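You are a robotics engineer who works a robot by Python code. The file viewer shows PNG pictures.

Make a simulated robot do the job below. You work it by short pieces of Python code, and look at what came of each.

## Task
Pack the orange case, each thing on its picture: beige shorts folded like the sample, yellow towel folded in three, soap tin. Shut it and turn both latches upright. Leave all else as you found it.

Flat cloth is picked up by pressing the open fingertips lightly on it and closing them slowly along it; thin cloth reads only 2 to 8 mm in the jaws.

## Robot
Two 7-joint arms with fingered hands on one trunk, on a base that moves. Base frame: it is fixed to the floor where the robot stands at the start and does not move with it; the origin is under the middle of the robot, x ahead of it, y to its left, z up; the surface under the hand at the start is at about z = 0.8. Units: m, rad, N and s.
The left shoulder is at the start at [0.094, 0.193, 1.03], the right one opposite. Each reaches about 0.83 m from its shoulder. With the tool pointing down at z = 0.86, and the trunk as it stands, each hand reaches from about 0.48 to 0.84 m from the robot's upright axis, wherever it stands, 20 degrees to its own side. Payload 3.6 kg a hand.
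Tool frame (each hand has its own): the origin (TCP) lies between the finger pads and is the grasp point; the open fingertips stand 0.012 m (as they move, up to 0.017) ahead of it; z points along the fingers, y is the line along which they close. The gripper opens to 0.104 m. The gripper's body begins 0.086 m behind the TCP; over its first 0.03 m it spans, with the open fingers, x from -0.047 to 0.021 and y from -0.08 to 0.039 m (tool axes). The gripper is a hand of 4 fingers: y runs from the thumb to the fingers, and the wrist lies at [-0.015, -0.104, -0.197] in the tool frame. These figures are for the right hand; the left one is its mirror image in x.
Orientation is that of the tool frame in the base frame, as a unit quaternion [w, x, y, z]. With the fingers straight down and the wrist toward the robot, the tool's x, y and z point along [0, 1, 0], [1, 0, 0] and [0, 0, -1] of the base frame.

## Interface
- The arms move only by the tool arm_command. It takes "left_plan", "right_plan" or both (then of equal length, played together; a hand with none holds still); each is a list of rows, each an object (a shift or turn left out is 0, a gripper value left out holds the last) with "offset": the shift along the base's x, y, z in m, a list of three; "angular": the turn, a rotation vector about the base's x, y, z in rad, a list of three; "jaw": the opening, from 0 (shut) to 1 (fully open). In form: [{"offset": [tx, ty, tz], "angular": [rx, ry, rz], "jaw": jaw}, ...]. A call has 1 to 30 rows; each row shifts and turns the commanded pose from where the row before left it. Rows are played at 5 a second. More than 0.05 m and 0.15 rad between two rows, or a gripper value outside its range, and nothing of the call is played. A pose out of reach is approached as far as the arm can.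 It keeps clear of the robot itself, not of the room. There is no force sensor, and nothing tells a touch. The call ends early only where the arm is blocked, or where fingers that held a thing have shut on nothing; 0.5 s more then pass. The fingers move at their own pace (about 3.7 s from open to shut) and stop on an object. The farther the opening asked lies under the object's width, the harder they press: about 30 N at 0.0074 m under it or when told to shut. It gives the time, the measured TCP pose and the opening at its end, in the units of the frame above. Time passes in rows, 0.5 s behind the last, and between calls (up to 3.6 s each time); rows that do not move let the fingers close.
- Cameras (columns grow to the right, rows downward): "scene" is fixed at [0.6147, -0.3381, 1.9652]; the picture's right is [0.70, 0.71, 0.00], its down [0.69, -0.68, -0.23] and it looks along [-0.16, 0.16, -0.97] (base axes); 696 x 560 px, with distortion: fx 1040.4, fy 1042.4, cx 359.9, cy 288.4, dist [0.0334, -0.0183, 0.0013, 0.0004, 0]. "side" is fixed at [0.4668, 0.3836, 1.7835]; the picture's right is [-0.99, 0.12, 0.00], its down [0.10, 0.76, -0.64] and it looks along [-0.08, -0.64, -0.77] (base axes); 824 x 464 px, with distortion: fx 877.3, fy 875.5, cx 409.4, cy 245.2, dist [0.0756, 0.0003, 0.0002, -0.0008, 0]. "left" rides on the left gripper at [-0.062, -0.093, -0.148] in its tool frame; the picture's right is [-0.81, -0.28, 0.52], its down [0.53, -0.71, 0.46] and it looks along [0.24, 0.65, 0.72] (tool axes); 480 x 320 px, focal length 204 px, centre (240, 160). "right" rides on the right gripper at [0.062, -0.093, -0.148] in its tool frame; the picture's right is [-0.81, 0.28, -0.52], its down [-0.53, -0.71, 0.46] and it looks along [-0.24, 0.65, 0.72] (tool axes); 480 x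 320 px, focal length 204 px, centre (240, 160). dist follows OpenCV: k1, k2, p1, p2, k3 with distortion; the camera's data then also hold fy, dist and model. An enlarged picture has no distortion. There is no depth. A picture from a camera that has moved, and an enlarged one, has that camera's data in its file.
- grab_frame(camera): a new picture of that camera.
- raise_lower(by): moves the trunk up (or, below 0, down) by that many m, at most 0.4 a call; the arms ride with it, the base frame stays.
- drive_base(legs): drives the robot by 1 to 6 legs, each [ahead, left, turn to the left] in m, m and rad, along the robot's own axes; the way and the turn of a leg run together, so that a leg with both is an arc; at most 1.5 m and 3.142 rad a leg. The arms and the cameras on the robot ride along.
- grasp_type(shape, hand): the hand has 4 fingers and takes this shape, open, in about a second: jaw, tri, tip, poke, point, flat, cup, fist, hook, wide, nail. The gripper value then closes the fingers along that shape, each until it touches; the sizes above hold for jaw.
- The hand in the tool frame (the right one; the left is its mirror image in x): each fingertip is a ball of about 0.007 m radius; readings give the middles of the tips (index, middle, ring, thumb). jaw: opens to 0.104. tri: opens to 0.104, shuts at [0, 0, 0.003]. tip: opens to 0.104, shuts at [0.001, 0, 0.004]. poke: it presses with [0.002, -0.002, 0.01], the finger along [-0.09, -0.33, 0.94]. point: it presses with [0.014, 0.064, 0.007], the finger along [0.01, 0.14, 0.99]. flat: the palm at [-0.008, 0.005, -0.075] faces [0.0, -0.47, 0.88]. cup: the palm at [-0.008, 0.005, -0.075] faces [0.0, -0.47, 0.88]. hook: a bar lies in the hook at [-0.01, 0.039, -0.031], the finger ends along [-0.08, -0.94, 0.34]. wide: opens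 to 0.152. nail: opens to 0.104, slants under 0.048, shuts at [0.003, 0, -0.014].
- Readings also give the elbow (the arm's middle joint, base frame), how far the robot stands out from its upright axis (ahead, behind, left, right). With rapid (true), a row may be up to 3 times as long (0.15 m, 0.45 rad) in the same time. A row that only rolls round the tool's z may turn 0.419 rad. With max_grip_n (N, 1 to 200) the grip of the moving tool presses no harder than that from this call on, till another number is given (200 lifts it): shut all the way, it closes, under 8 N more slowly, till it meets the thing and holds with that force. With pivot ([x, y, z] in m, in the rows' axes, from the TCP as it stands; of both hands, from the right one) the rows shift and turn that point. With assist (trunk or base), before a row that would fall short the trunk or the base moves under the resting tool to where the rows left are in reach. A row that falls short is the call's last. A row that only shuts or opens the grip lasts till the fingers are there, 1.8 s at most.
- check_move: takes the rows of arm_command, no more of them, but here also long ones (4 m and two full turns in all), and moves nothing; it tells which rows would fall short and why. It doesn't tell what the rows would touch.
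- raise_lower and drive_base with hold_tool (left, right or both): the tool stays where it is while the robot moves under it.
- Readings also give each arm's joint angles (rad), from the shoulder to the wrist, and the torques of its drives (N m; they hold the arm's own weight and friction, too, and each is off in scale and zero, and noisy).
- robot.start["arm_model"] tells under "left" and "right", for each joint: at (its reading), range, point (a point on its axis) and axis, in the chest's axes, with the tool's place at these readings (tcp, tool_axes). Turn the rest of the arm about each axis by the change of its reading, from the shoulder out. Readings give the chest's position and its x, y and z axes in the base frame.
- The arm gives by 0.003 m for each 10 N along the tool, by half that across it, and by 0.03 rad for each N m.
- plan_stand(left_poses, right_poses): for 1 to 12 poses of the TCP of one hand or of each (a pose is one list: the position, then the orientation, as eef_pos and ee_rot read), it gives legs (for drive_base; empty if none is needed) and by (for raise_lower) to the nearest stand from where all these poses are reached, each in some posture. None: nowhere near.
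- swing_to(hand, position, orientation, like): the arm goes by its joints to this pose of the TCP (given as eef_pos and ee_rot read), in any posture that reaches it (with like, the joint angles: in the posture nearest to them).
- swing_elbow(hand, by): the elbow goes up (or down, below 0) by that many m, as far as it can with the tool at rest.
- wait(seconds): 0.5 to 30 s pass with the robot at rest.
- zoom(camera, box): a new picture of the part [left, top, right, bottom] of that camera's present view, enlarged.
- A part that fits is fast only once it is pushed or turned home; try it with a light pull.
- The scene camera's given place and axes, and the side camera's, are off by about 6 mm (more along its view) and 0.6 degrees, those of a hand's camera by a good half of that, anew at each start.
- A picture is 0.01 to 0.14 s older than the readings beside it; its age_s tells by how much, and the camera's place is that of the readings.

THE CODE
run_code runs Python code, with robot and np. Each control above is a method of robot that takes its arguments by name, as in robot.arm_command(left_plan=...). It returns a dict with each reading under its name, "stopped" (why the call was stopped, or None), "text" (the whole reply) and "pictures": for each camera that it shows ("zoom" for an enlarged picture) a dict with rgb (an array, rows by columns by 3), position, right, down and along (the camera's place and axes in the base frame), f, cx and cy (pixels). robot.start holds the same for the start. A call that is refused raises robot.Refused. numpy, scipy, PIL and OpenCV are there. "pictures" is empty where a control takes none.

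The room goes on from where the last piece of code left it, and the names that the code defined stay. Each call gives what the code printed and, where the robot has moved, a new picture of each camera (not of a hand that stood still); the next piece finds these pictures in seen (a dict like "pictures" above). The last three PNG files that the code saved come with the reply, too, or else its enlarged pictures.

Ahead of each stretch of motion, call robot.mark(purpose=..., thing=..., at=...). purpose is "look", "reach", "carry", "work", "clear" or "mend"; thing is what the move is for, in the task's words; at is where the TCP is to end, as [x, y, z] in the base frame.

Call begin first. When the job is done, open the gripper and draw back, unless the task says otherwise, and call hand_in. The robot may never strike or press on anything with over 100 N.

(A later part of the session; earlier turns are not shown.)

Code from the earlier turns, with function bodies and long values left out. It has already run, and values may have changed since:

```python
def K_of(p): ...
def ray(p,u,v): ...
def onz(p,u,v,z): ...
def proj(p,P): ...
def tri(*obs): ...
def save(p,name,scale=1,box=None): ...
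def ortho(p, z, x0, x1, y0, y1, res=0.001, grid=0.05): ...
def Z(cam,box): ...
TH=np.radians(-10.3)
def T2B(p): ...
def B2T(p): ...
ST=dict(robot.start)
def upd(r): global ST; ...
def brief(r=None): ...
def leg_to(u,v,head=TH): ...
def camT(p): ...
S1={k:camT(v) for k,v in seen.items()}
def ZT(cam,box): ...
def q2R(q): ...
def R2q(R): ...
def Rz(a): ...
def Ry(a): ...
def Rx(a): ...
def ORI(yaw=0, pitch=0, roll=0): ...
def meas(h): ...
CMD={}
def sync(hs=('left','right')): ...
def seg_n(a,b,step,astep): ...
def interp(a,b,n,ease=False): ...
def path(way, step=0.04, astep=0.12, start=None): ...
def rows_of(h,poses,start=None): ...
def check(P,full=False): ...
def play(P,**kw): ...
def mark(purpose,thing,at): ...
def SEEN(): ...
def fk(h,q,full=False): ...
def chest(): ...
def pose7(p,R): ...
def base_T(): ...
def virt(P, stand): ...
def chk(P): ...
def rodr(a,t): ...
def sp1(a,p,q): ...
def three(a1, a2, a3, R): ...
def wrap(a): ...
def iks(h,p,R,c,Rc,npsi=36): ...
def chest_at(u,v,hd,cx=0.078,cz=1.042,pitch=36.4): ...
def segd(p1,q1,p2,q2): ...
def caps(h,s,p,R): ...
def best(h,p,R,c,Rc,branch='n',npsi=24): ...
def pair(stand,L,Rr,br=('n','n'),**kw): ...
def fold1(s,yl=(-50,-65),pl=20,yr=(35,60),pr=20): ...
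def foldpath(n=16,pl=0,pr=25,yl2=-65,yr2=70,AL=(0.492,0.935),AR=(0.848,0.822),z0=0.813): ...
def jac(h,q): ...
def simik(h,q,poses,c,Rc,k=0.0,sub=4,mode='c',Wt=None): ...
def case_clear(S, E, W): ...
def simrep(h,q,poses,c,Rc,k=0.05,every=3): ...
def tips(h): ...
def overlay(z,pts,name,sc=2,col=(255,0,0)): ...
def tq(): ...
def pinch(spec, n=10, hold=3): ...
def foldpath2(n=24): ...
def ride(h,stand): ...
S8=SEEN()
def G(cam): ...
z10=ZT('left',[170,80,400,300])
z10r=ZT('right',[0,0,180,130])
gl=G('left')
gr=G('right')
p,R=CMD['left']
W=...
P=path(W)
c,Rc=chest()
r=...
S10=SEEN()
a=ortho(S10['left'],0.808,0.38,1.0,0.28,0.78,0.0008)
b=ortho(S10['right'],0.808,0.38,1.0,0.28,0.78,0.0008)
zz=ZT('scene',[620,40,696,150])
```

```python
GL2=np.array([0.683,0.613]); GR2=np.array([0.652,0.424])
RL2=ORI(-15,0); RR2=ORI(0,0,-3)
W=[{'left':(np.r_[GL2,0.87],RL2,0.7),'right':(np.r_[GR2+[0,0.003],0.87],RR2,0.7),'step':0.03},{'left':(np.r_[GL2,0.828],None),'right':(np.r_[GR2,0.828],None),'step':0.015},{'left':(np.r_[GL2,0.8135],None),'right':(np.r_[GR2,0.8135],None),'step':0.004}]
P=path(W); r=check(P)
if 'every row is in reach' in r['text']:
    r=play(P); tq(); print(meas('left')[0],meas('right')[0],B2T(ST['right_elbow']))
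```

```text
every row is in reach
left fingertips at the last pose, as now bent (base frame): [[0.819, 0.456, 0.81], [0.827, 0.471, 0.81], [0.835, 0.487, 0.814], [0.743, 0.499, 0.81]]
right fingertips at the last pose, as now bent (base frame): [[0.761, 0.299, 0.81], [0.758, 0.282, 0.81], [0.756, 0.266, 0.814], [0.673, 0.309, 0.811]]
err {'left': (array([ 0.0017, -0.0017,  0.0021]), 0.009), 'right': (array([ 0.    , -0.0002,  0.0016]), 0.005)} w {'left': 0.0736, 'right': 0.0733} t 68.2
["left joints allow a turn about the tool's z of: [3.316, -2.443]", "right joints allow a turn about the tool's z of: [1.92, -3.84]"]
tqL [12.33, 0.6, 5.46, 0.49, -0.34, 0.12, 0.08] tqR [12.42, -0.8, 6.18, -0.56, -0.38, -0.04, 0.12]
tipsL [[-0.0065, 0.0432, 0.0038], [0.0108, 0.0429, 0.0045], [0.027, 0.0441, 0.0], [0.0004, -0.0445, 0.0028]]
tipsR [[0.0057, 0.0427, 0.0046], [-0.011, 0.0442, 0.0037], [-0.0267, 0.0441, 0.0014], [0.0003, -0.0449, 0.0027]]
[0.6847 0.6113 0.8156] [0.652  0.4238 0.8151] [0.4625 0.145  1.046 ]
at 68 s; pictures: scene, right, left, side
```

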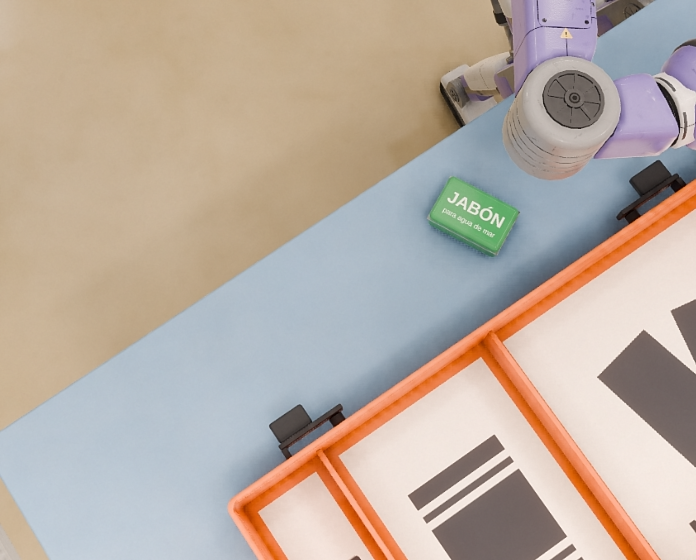

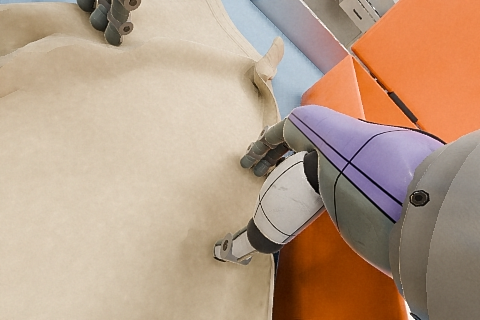

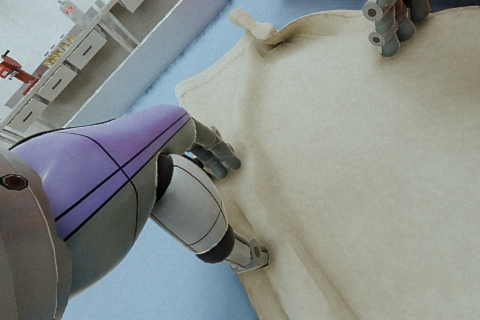

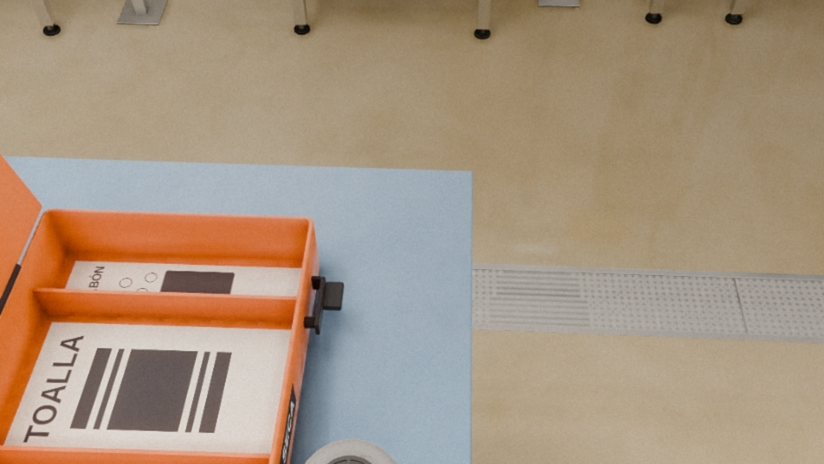

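```python
mark('work','beige shorts',np.r_[GL2,0.812])
r=play(pinch({'left':(0.0,-0.0012),'right':(0.0,-0.0012)},n=13,hold=3)); tq(); print(meas('left')[0],meas('right')[0])
save(ZT('left',[150,0,480,320]),'a.png',2); save(ZT('right',[0,0,330,320]),'b.png',2)
```

```text
err {'left': (array([ 0.0015, -0.0027,  0.0051]), 0.011), 'right': (array([0.0003, 0.0001, 0.0043]), 0.005)} w {'left': 0.0, 'right': 0.0} t 74.7
["left joints allow a turn about the tool's z of: [3.316, -2.443]", "right joints allow a turn about the tool's z of: [1.92, -3.84]"]
tqL [10.65, 1.62, 3.19, -0.3, 0.0, -0.72, -0.16] tqR [10.67, -0.25, 4.73, -0.18, 0.2, -0.07, 0.11]
tipsL [[-0.0075, 0.0023, 0.0031], [0.0109, 0.0007, 0.0043], [0.0285, 0.0001, 0.0015], [-0.0021, -0.0161, 0.0031]]
tipsR [[0.0067, 0.0033, 0.0053], [-0.0111, 0.0024, 0.005], [-0.0264, -0.0008, 0.0003], [0.0032, -0.0139, 0.004]]
[0.6845 0.6103 0.8174] [0.6523 0.4241 0.8166]
at 75 s; pictures: scene, right, left, side, a.png, b.png
```

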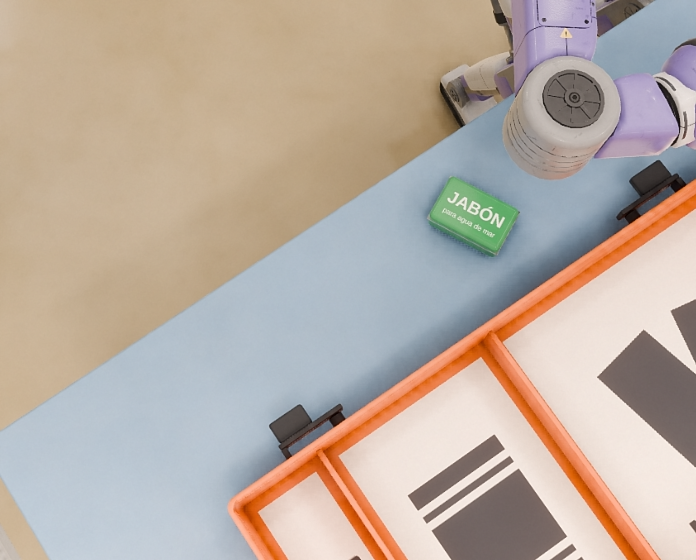

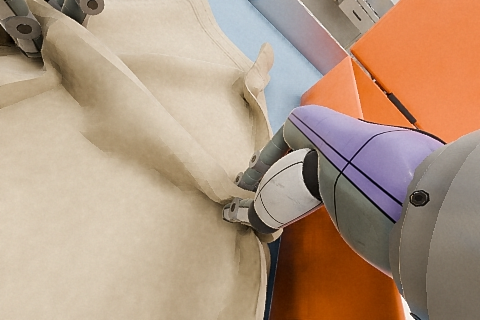

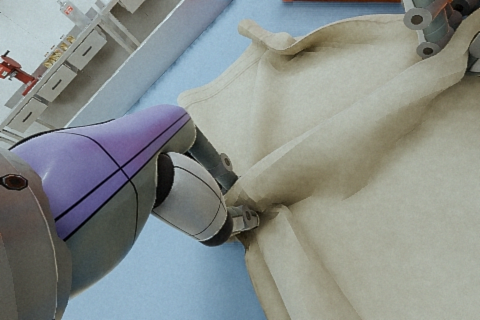

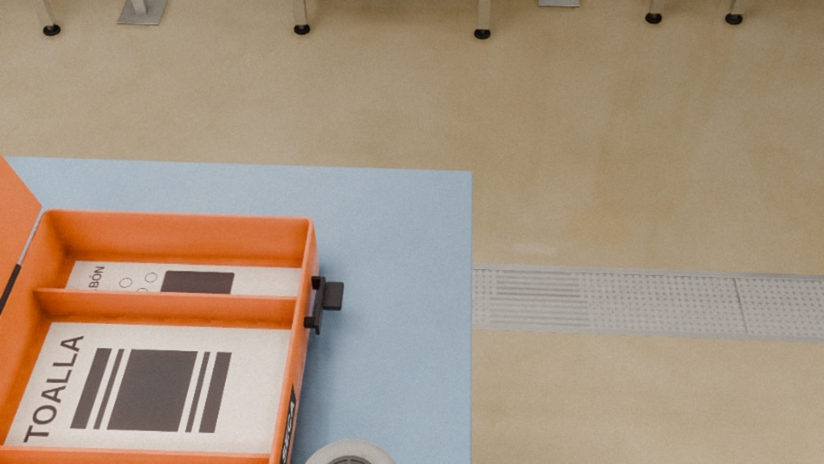

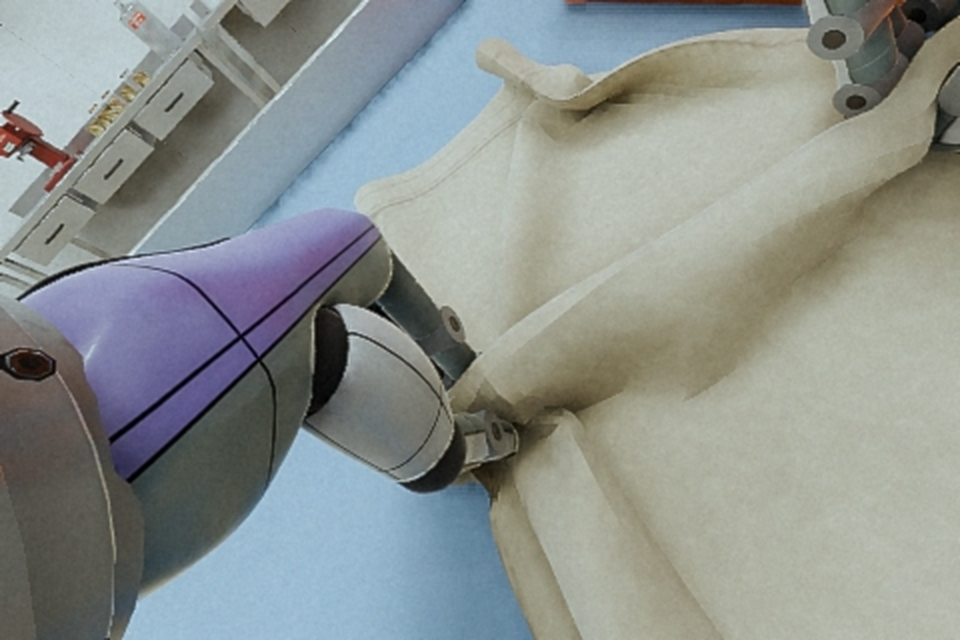

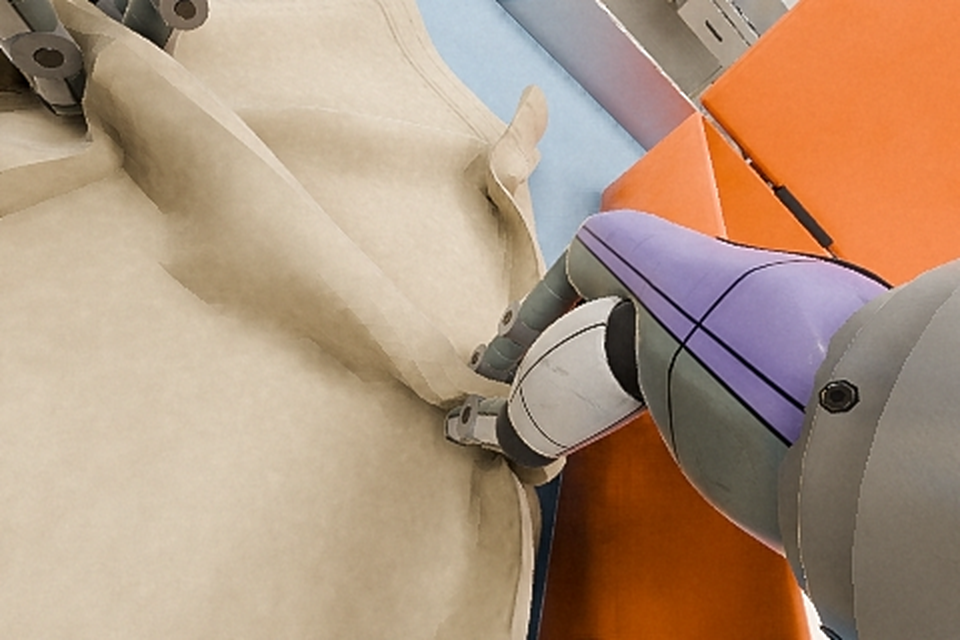

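```python
pl,Rl=CMD['left']; pr,Rr=CMD['right']
P=path([{'left':(pl+[0,0.004,0.03],None),'right':(pr+[0,0.004,0.03],None),'step':0.01},{'left':(pl+[0,0.012,0.11],None),'right':(pr+[0.005,0.011,0.11],None),'step':0.02}])
mark('carry','beige shorts',[0.68,0.27,0.83]); r=play(P); tq()
save(ZT('left',[150,0,480,320]),'a.png',2); save(ZT('right',[0,0,330,320]),'b.png',2)
```

```text
err {'left': (array([ 0.0015, -0.0006, -0.0002]), 0.004), 'right': (array([-0.0004,  0.0008,  0.0004]), 0.002)} w {'left': 0.0, 'right': 0.0} t 77.0
["left joints allow a turn about the tool's z of: [2.443, -2.793]", "right joints allow a turn about the tool's z of: [2.269, -3.491]"]
tqL [14.13, -0.2, 7.0, -1.25, -0.78, 0.06, -0.01] tqR [14.57, 0.36, 7.59, -1.65, -0.8, -0.44, 0.0]
tipsL [[-0.0075, 0.0023, 0.0031], [0.0115, -0.0002, 0.0052], [0.0285, 0.0001, 0.0015], [-0.0024, -0.0154, 0.0035]]
tipsR [[0.0067, 0.0033, 0.0053], [-0.0111, 0.0024, 0.005], [-0.0264, -0.0008, 0.0003], [0.0032, -0.0139, 0.004]]
at 77 s; pictures: scene, right, left, side, a.png, b.png
```

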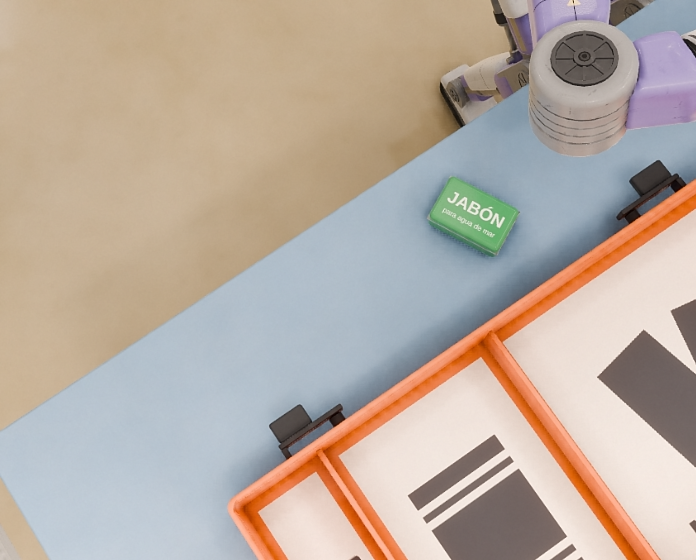

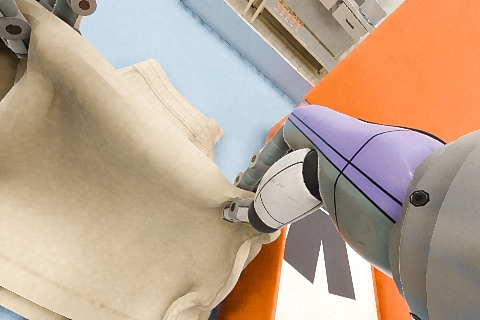

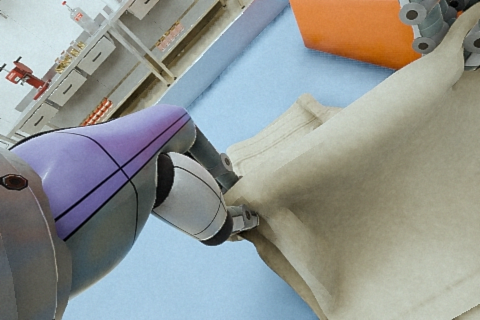

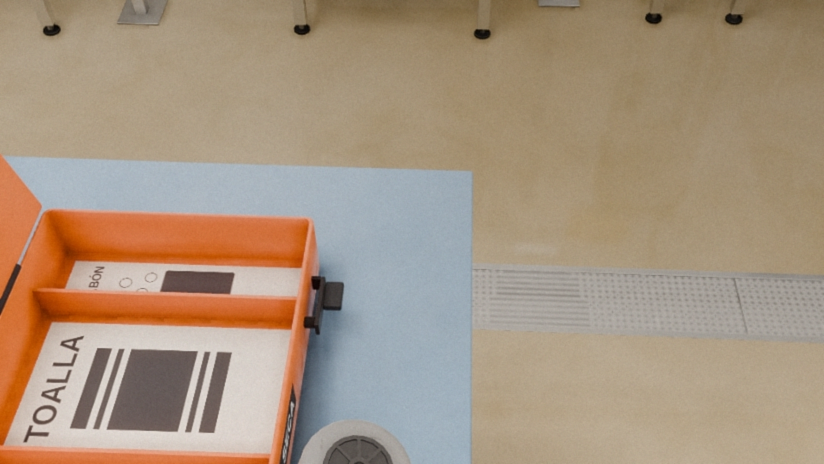

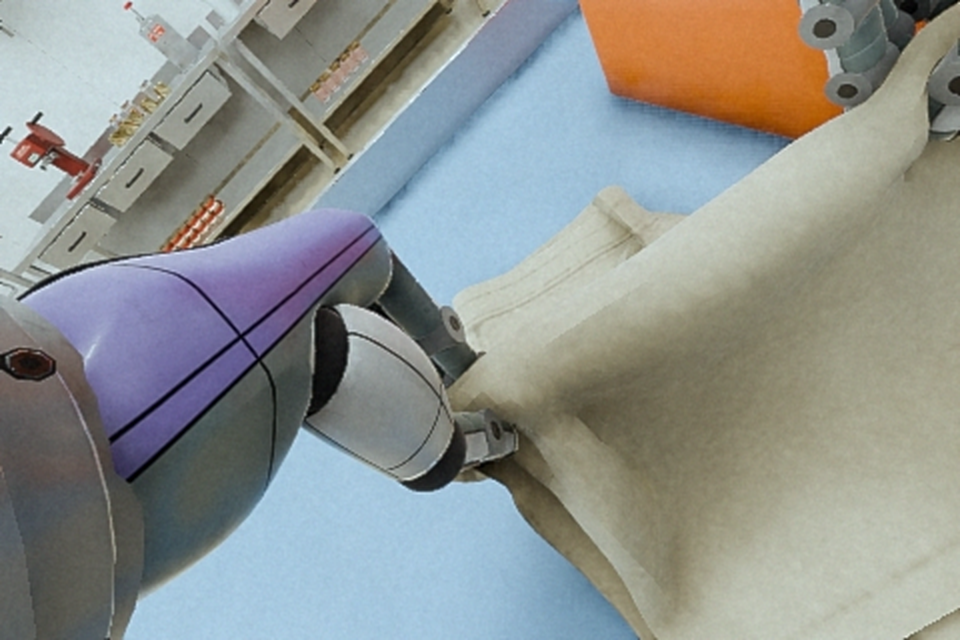

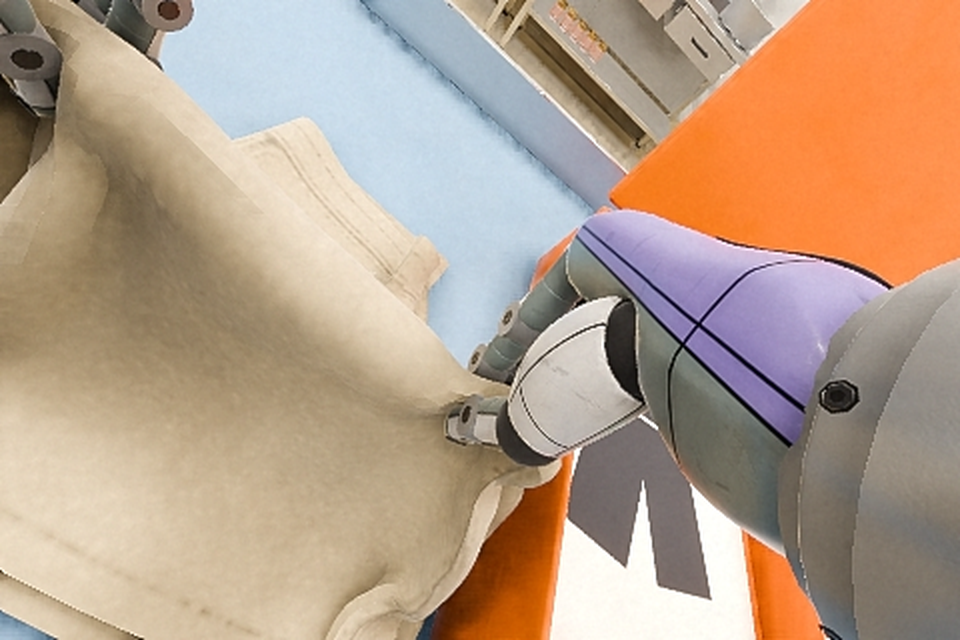

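```python
P=path([{'left':([0.69,0.626,1.02],ORI(-10,12,2)),'right':([0.675,0.435,1.02],ORI(5,12,-1)),'step':0.025},{'left':([0.73,0.626,1.175],ORI(-6,35,3)),'right':([0.73,0.434,1.175],ORI(9,35,0)),'step':0.025}])
def laypath(dv=0):
    vl,vr=0.298+dv,0.106+dv; W=[]
    for u,z,pit,st in((0.865,1.12,32,0.03),(0.872,1.055,28,0.02),(0.835,1.025,26,0.015),(0.76,0.935,16,0.018),(0.70,0.86,7,0.018),(0.676,0.837,4,0.012)):
        W.append({'left':([u,vl,z],ORI(-6,pit,3)),'right':([u,vr,z],ORI(9,pit,0)),'step':st})
    return W
Q=path(laypath(0.328),start={h:P[h][-1] for h in P})
r=check({h:P[h]+Q[h] for h in P}); c,Rc=chest()
for h in P: simrep(h,ST[h+'_joint angles'],P[h]+Q[h],c,Rc,every=6)
```

```text
every row is in reach
left fingertips at the last pose, as now bent (base frame): [[0.779, 0.487, 0.832], [0.782, 0.505, 0.832], [0.786, 0.521, 0.837], [0.763, 0.497, 0.832]]
right fingertips at the last pose, as now bent (base frame): [[0.748, 0.312, 0.832], [0.745, 0.296, 0.832], [0.742, 0.28, 0.837], [0.729, 0.311, 0.832]]
l 0 E [0.445 0.918 1.086] W [0.577 0.665 1.138] clear 0.199 mg 0.55 [ 2.42  0.8  -1.49  1.96  1.23 -1.33  0.97]
l 6 E [0.44  0.908 1.127] W [0.539 0.657 1.231] clear 0.215 mg 0.40 [ 2.57  0.76 -1.35  1.94  1.08 -1.44  1.04]
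l 12 E [0.461 0.877 1.132] W [0.589 0.651 1.259] clear 0.217 mg 0.41 [ 2.56  0.64 -1.31  1.68  0.88 -1.31  0.95]
l 18 E [0.493 0.841 1.091] W [0.685 0.65  1.194] clear 0.200 mg 0.58 [ 2.38  0.51 -1.33  1.36  0.81 -1.12  0.83]
l 24 E [0.483 0.87  1.061] W [0.649 0.649 1.149] clear 0.189 mg 0.69 [ 2.28  0.61 -1.31  1.62  0.77 -1.23  0.94]
l 30 E [0.47  0.893 1.03 ] W [0.606 0.647 1.096] clear 0.158 mg 0.64 [ 2.17  0.7  -1.32  1.86  0.79 -1.36  1.04]
l 36 E [0.458 0.906 1.   ] W [0.573 0.644 1.044] clear 0.128 mg 0.49 [ 2.05  0.75 -1.35  2.02  0.8  -1.44  1.13]
l 39 E [0.454 0.91  0.99 ] W [0.559 0.643 1.027] clear 0.118 mg 0.43 [ 2.01  0.77 -1.36  2.08  0.81 -1.47  1.16]
left min clear 0.118 min margin 0.33
r 0 E [0.457 0.152 1.108] W [0.547 0.426 1.139] clear 0.148 mg 0.47 [ 2.5   0.69 -1.56  2.03  1.18 -1.51  1.31]
r 6 E [0.44  0.143 1.136] W [0.531 0.401 1.231] clear 0.180 mg 0.36 [ 2.6   0.73 -1.38  1.96  1.09 -1.43  1.13]
r 12 E [0.458 0.166 1.131] W [0.592 0.388 1.259] clear 0.170 mg 0.41 [ 2.55  0.64 -1.31  1.66  0.94 -1.22  0.93]
r 18 E [0.491 0.204 1.09 ] W [0.688 0.39  1.193] clear 0.122 mg 0.59 [ 2.38  0.5  -1.32  1.34  0.89 -1.04  0.78]
r 24 E [0.481 0.175 1.06 ] W [0.652 0.391 1.148] clear 0.095 mg 0.69 [ 2.28  0.6  -1.31  1.6   0.83 -1.15  0.91]
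r 30 E [0.468 0.151 1.029] W [0.609 0.395 1.096] clear 0.072 mg 0.67 [ 2.16  0.69 -1.32  1.84  0.83 -1.28  1.02]
r 36 E [0.457 0.139 1.   ] W [0.576 0.399 1.043] clear 0.052 mg 0.51 [ 2.05  0.74 -1.35  2.01  0.84 -1.36  1.1 ]
r 39 E [0.452 0.135 0.99 ] W [0.562 0.401 1.026] clear 0.047 mg 0.45 [ 2.01  0.76 -1.36  2.06  0.84 -1.39  1.14]
right min clear 0.047 min margin 0.34
at 77 s; pictures: scene, side
```

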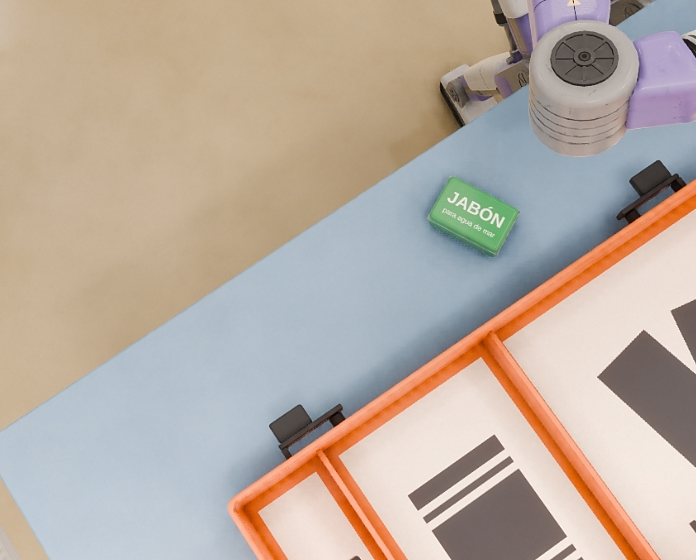

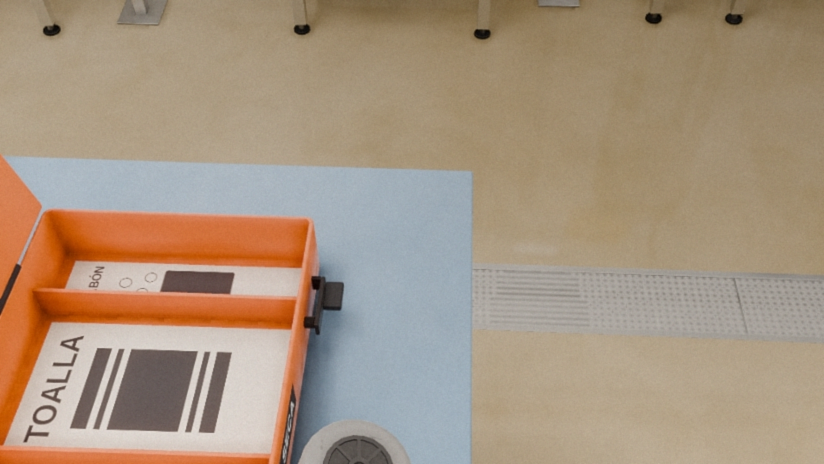

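```python
r=play(P); tq()
save(ZT('left',[150,0,480,320]),'a.png',2); save(ZT('right',[0,0,330,320]),'b.png',2)
```

```text
err {'left': (array([ 0.0017, -0.0006,  0.0001]), 0.002), 'right': (array([-0.0001,  0.0004,  0.0002]), 0.002)} w {'left': 0.0, 'right': 0.0} t 80.1
["left joints allow a turn about the tool's z of: [2.443, -1.745]", "right joints allow a turn about the tool's z of: [1.92, -2.269]"]
tqL [13.44, -0.35, 6.26, -2.31, -1.32, 0.55, 0.08] tqR [14.19, -0.61, 7.57, -2.59, -1.16, 0.43, 0.16]
tipsL [[-0.0069, 0.0024, 0.0034], [0.0108, 0.0009, 0.0049], [0.0285, 0.0001, 0.0015], [-0.0017, -0.0151, 0.003]]
tipsR [[0.0073, 0.0048, 0.005], [-0.0107, 0.0033, 0.0057], [-0.0264, -0.0008, 0.0003], [0.004, -0.0133, 0.0032]]
at 81 s; pictures: scene, right, left, side, a.png, b.png
```

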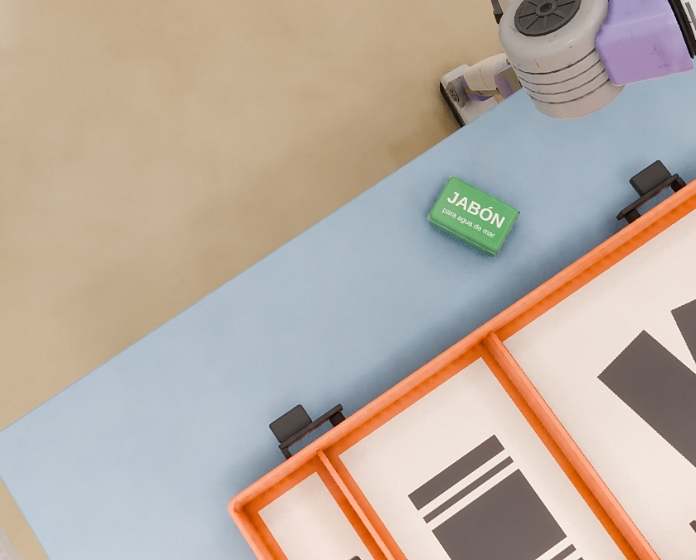

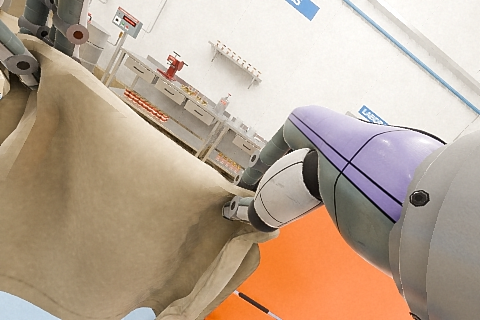

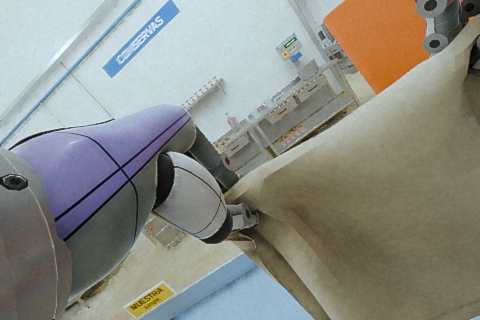

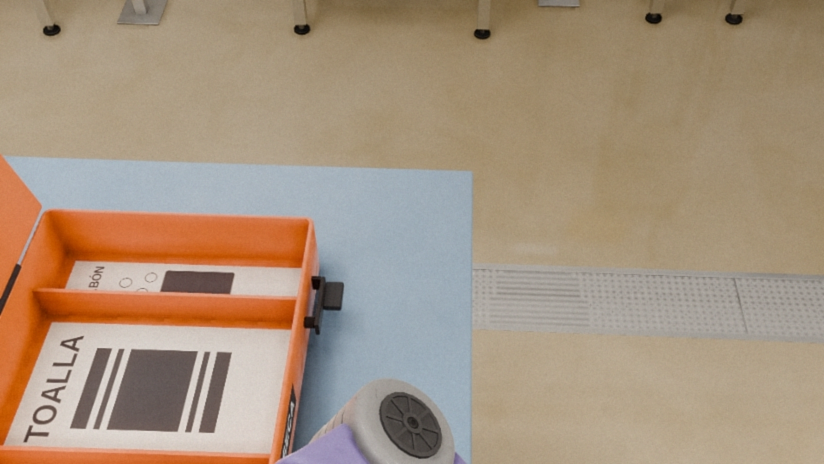

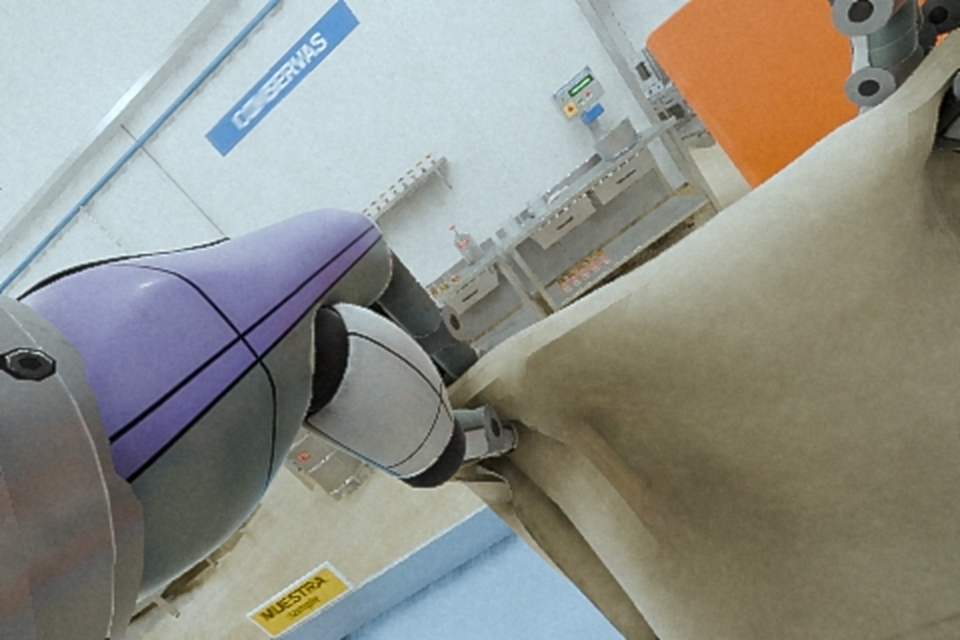

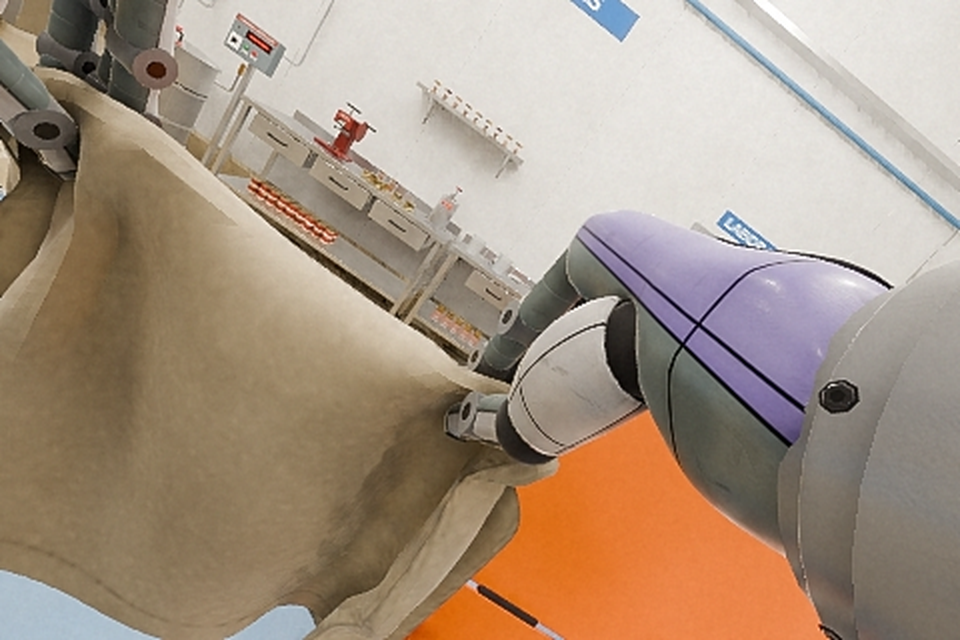

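```python
u,v,hd=base_T(); lg=leg_to(0.117,v-0.328,TH); print(lg)
mark('carry','beige shorts',[0.73,0.298,1.175])
r=upd(robot.drive_base(legs=[lg])); sync(); brief(); print(base_T())
```

```text
[0.0012995996614951339, -0.32799847115487124, 0.0032310870445840523]
stopped None t 84.8 base [0.156, 0.1667, -0.178] trunk [-0.259, 0.277]
left T [0.7322 0.2985 1.1748] q [0.225, 0.757, 0.58, 0.201] w 0.0 j [2.653, 0.7, -1.311, 1.841, 0.941, -1.408, 1.031]
right T [0.7316 0.1074 1.175 ] q [0.214, 0.68, 0.669, 0.211] w 0.0 j [2.662, 0.71, -1.326, 1.836, 0.998, -1.304, 1.03]
(np.float64(0.12367973665773703), np.float64(0.19190678138167191), np.float64(0.10135124667134722))
at 85 s; pictures: scene, right, left, side
```

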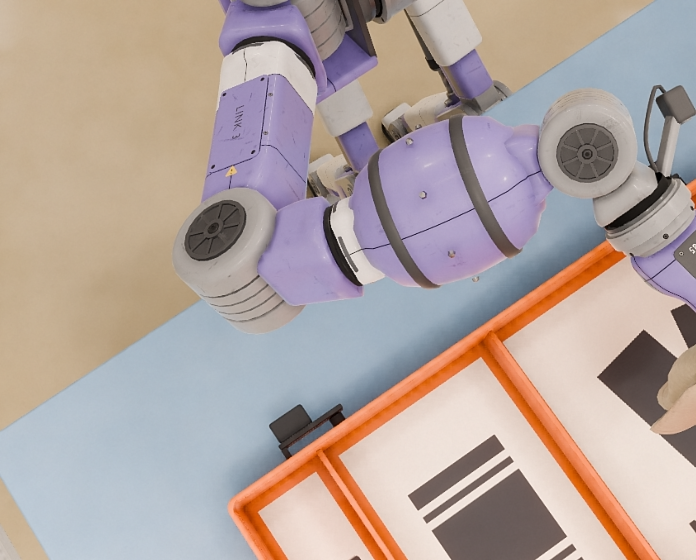

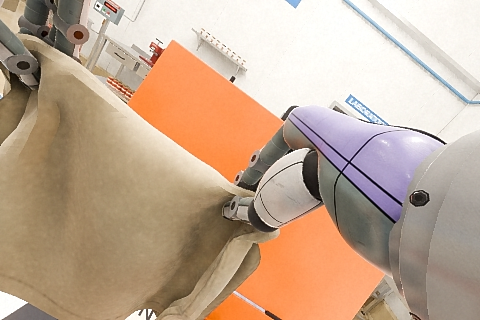

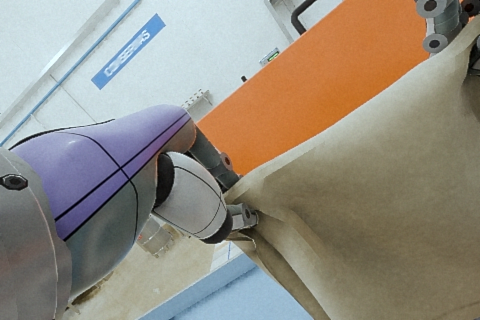

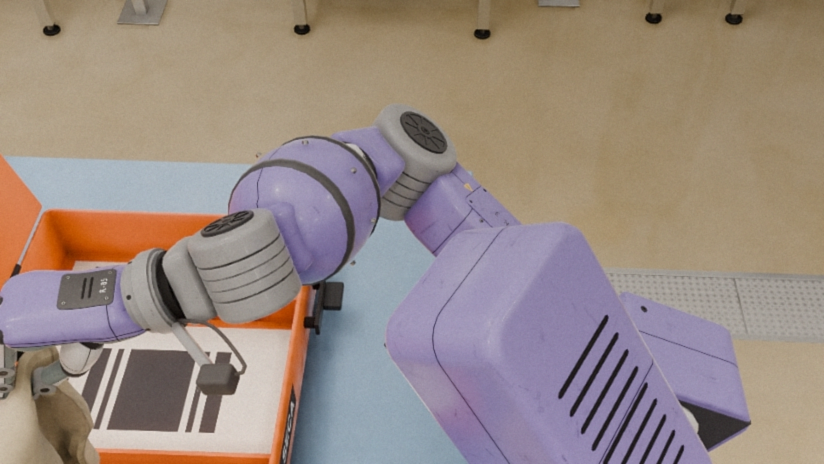

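```python
S11=SEEN()
z11s=ZT('scene',[600,320,696,460]); save(z11s,'a.png',1)
z11d=ZT('side',[0,320,200,464]); save(z11d,'b.png',1)
z11r=ZT('right',[120,230,270,320]); save(z11r,'c.png',2)
o,d=ray(S11['right'],172,40); t=(0.362-o[1])/d[1]; print('lid TL by plane v=.362',o+d*t)
o,d=ray(S8['right'],468,22); t=(-0.33-o[1])/d[1]; print('lid TR by plane',o+d*t)
o,d=ray(S1['right'],480,62); t=(-0.33-o[1])/d[1]; print('lid TR by plane',o+d*t)
for uu in(0.70,0.73,0.76):
    o,d=ray(S11['scene'],652,430); print(o+d*(uu-o[0])/d[0])
```

```text
lid TL by plane v=.362 [1.0205 0.362  1.2611]
lid TR by plane [ 1.0199 -0.33    1.2625]
lid TR by plane [ 1.1647 -0.33    1.2749]
[ 0.7    -0.095   1.5161]
[0.73   0.0152 1.1284]
[0.76   0.1254 0.7407]
at 86 s; pictures: a.png, b.png, c.png
```

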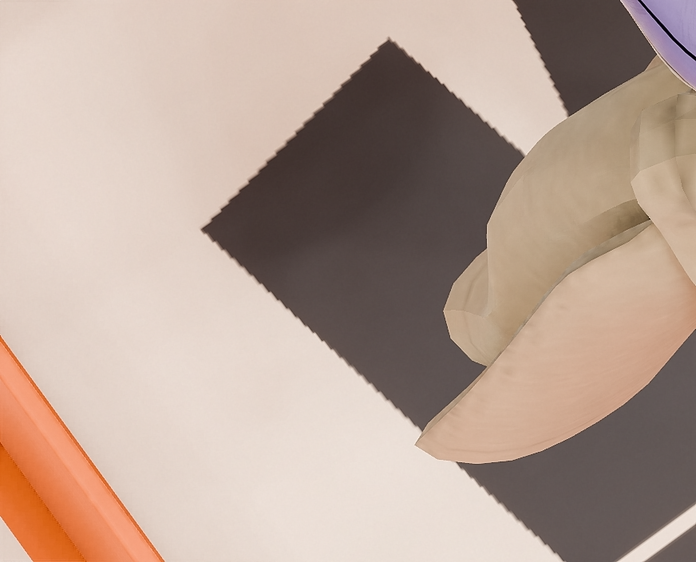

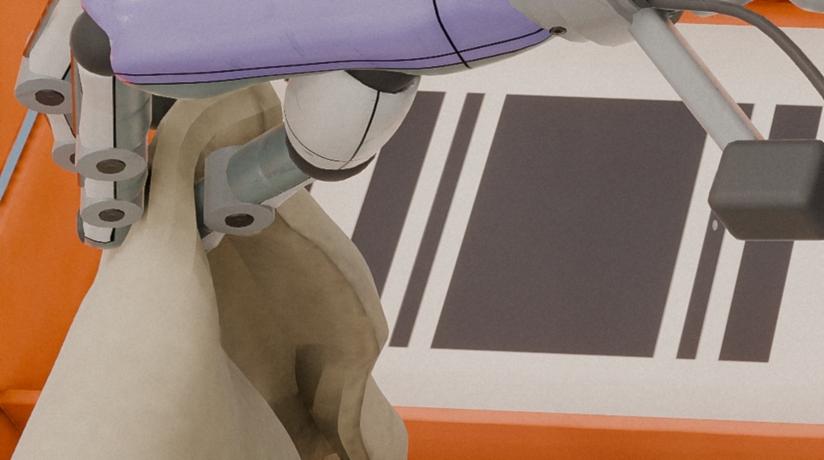

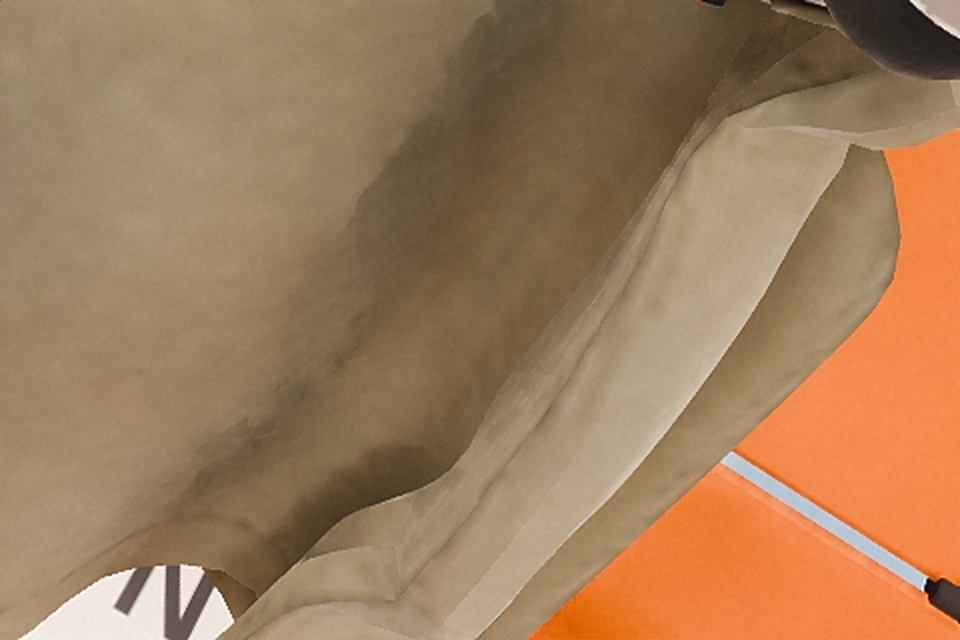

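```python
def lay(pts,vl=0.298,vr=0.106):
    return [{'left':([u,vl,z],ORI(-6,pit,3)),'right':([u,vr,z],ORI(9,pit,0)),'step':st} for u,z,pit,st in pts]
P=path(lay([(0.80,1.16,28,0.025),(0.862,1.11,22,0.022),(0.874,1.055,19,0.018)])); r=check(P)
if 'every row is in reach' in r['text']:
    mark('carry','beige shorts',[0.676,0.298,0.837]); r=play(P)
    save(ZT('left',[150,100,480,320]),'a.png',2); save(ZT('right',[0,100,330,320]),'b.png',2)
```

```text
every row is in reach
left fingertips at the last pose, as now bent (base frame): [[0.916, 0.129, 1.052], [0.919, 0.147, 1.051], [0.921, 0.164, 1.056], [0.9, 0.139, 1.047]]
right fingertips at the last pose, as now bent (base frame): [[0.887, -0.045, 1.052], [0.884, -0.062, 1.05], [0.879, -0.079, 1.055], [0.868, -0.048, 1.048]]
err {'left': (array([ 0.001 , -0.0013, -0.0002]), 0.005), 'right': (array([ 0.0008, -0.0007, -0.0003]), 0.005)} w {'left': 0.0, 'right': 0.0} t 88.9
["left joints allow a turn about the tool's z of: [0.873, -1.222]", "right joints allow a turn about the tool's z of: [1.222, -0.873]"]
at 90 s; pictures: scene, right, left, side, a.png, b.png
```

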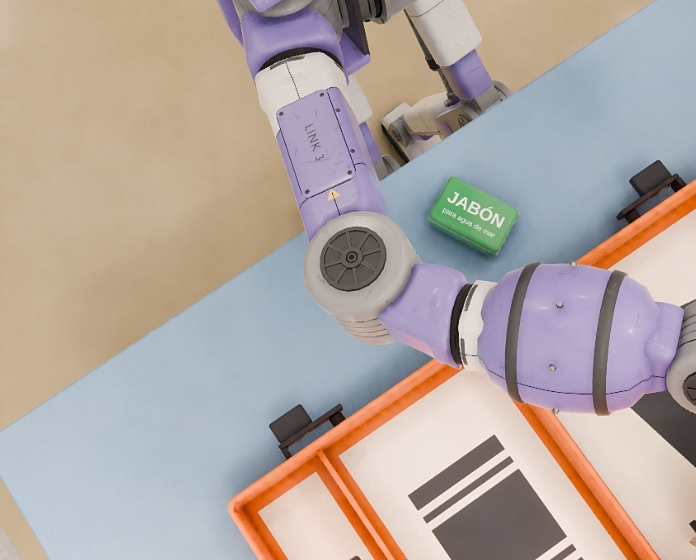

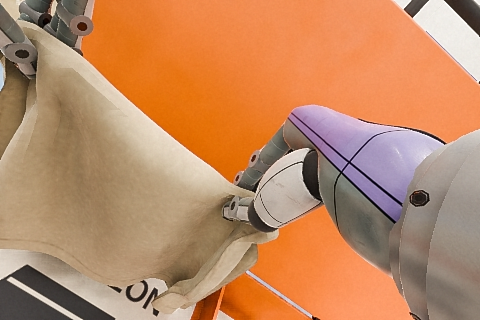

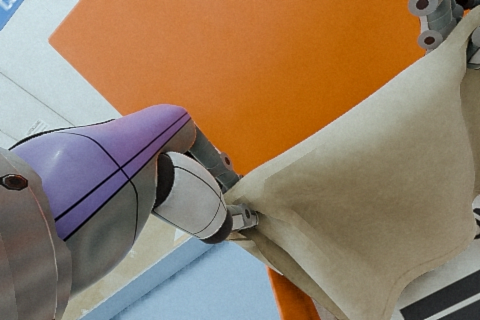

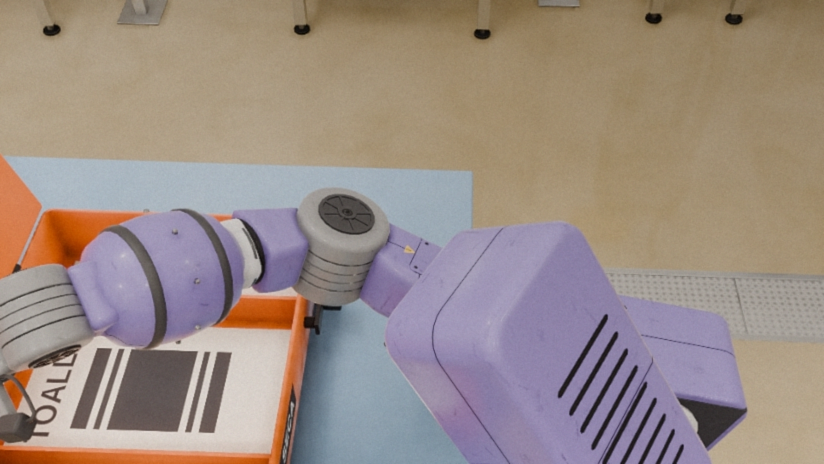

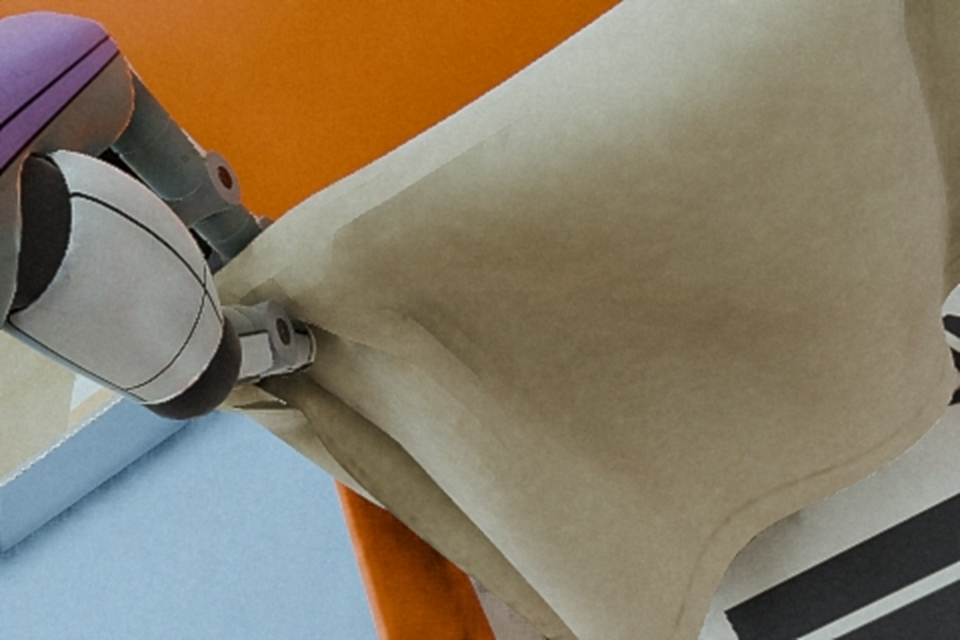

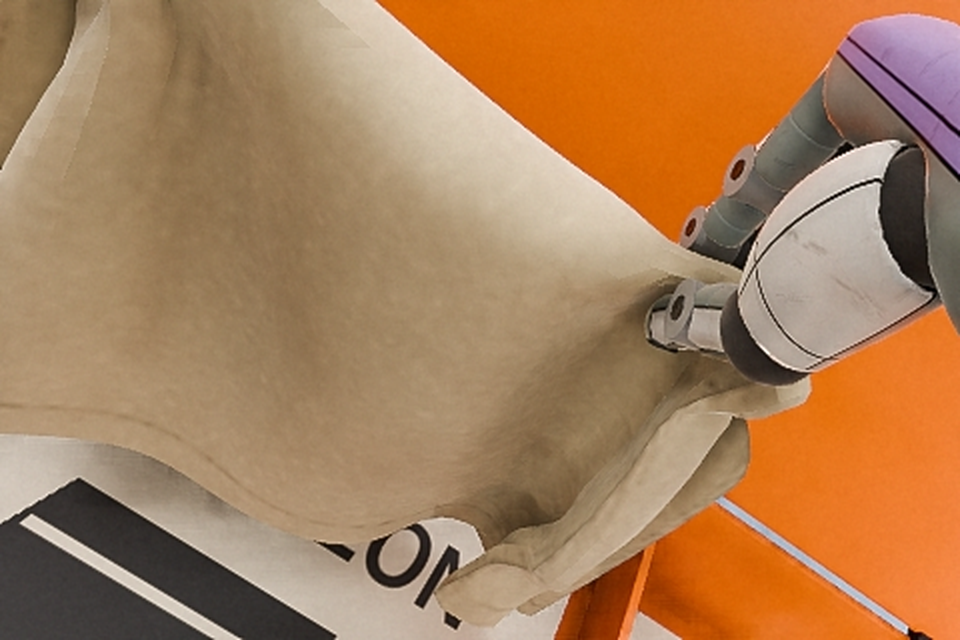

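```python
P=path(lay([(0.872,1.035,19,0.015),(0.838,1.003,19,0.014),(0.80,0.978,17,0.014),(0.77,0.95,15,0.015),(0.735,0.905,11,0.016)]))
r=play(P); print(B2T(ST['right_elbow']),B2T(ST['left_elbow']))
save(ZT('left',[150,0,480,320]),'a.png',2); save(ZT('right',[0,0,330,320]),'b.png',2)
```

```text
err {'left': (array([ 0.0004, -0.0004,  0.0012]), 0.001), 'right': (array([ 0.0007, -0.    ,  0.0006]), 0.007)} w {'left': 0.0, 'right': 0.0} t 94.4
["left joints allow a turn about the tool's z of: [2.793, -2.443]", "right joints allow a turn about the tool's z of: [2.618, -2.618]"]
[ 0.4647 -0.1859  1.054 ] [0.4622 0.5719 1.052 ]
at 95 s; pictures: scene, right, left, side, a.png, b.png
```

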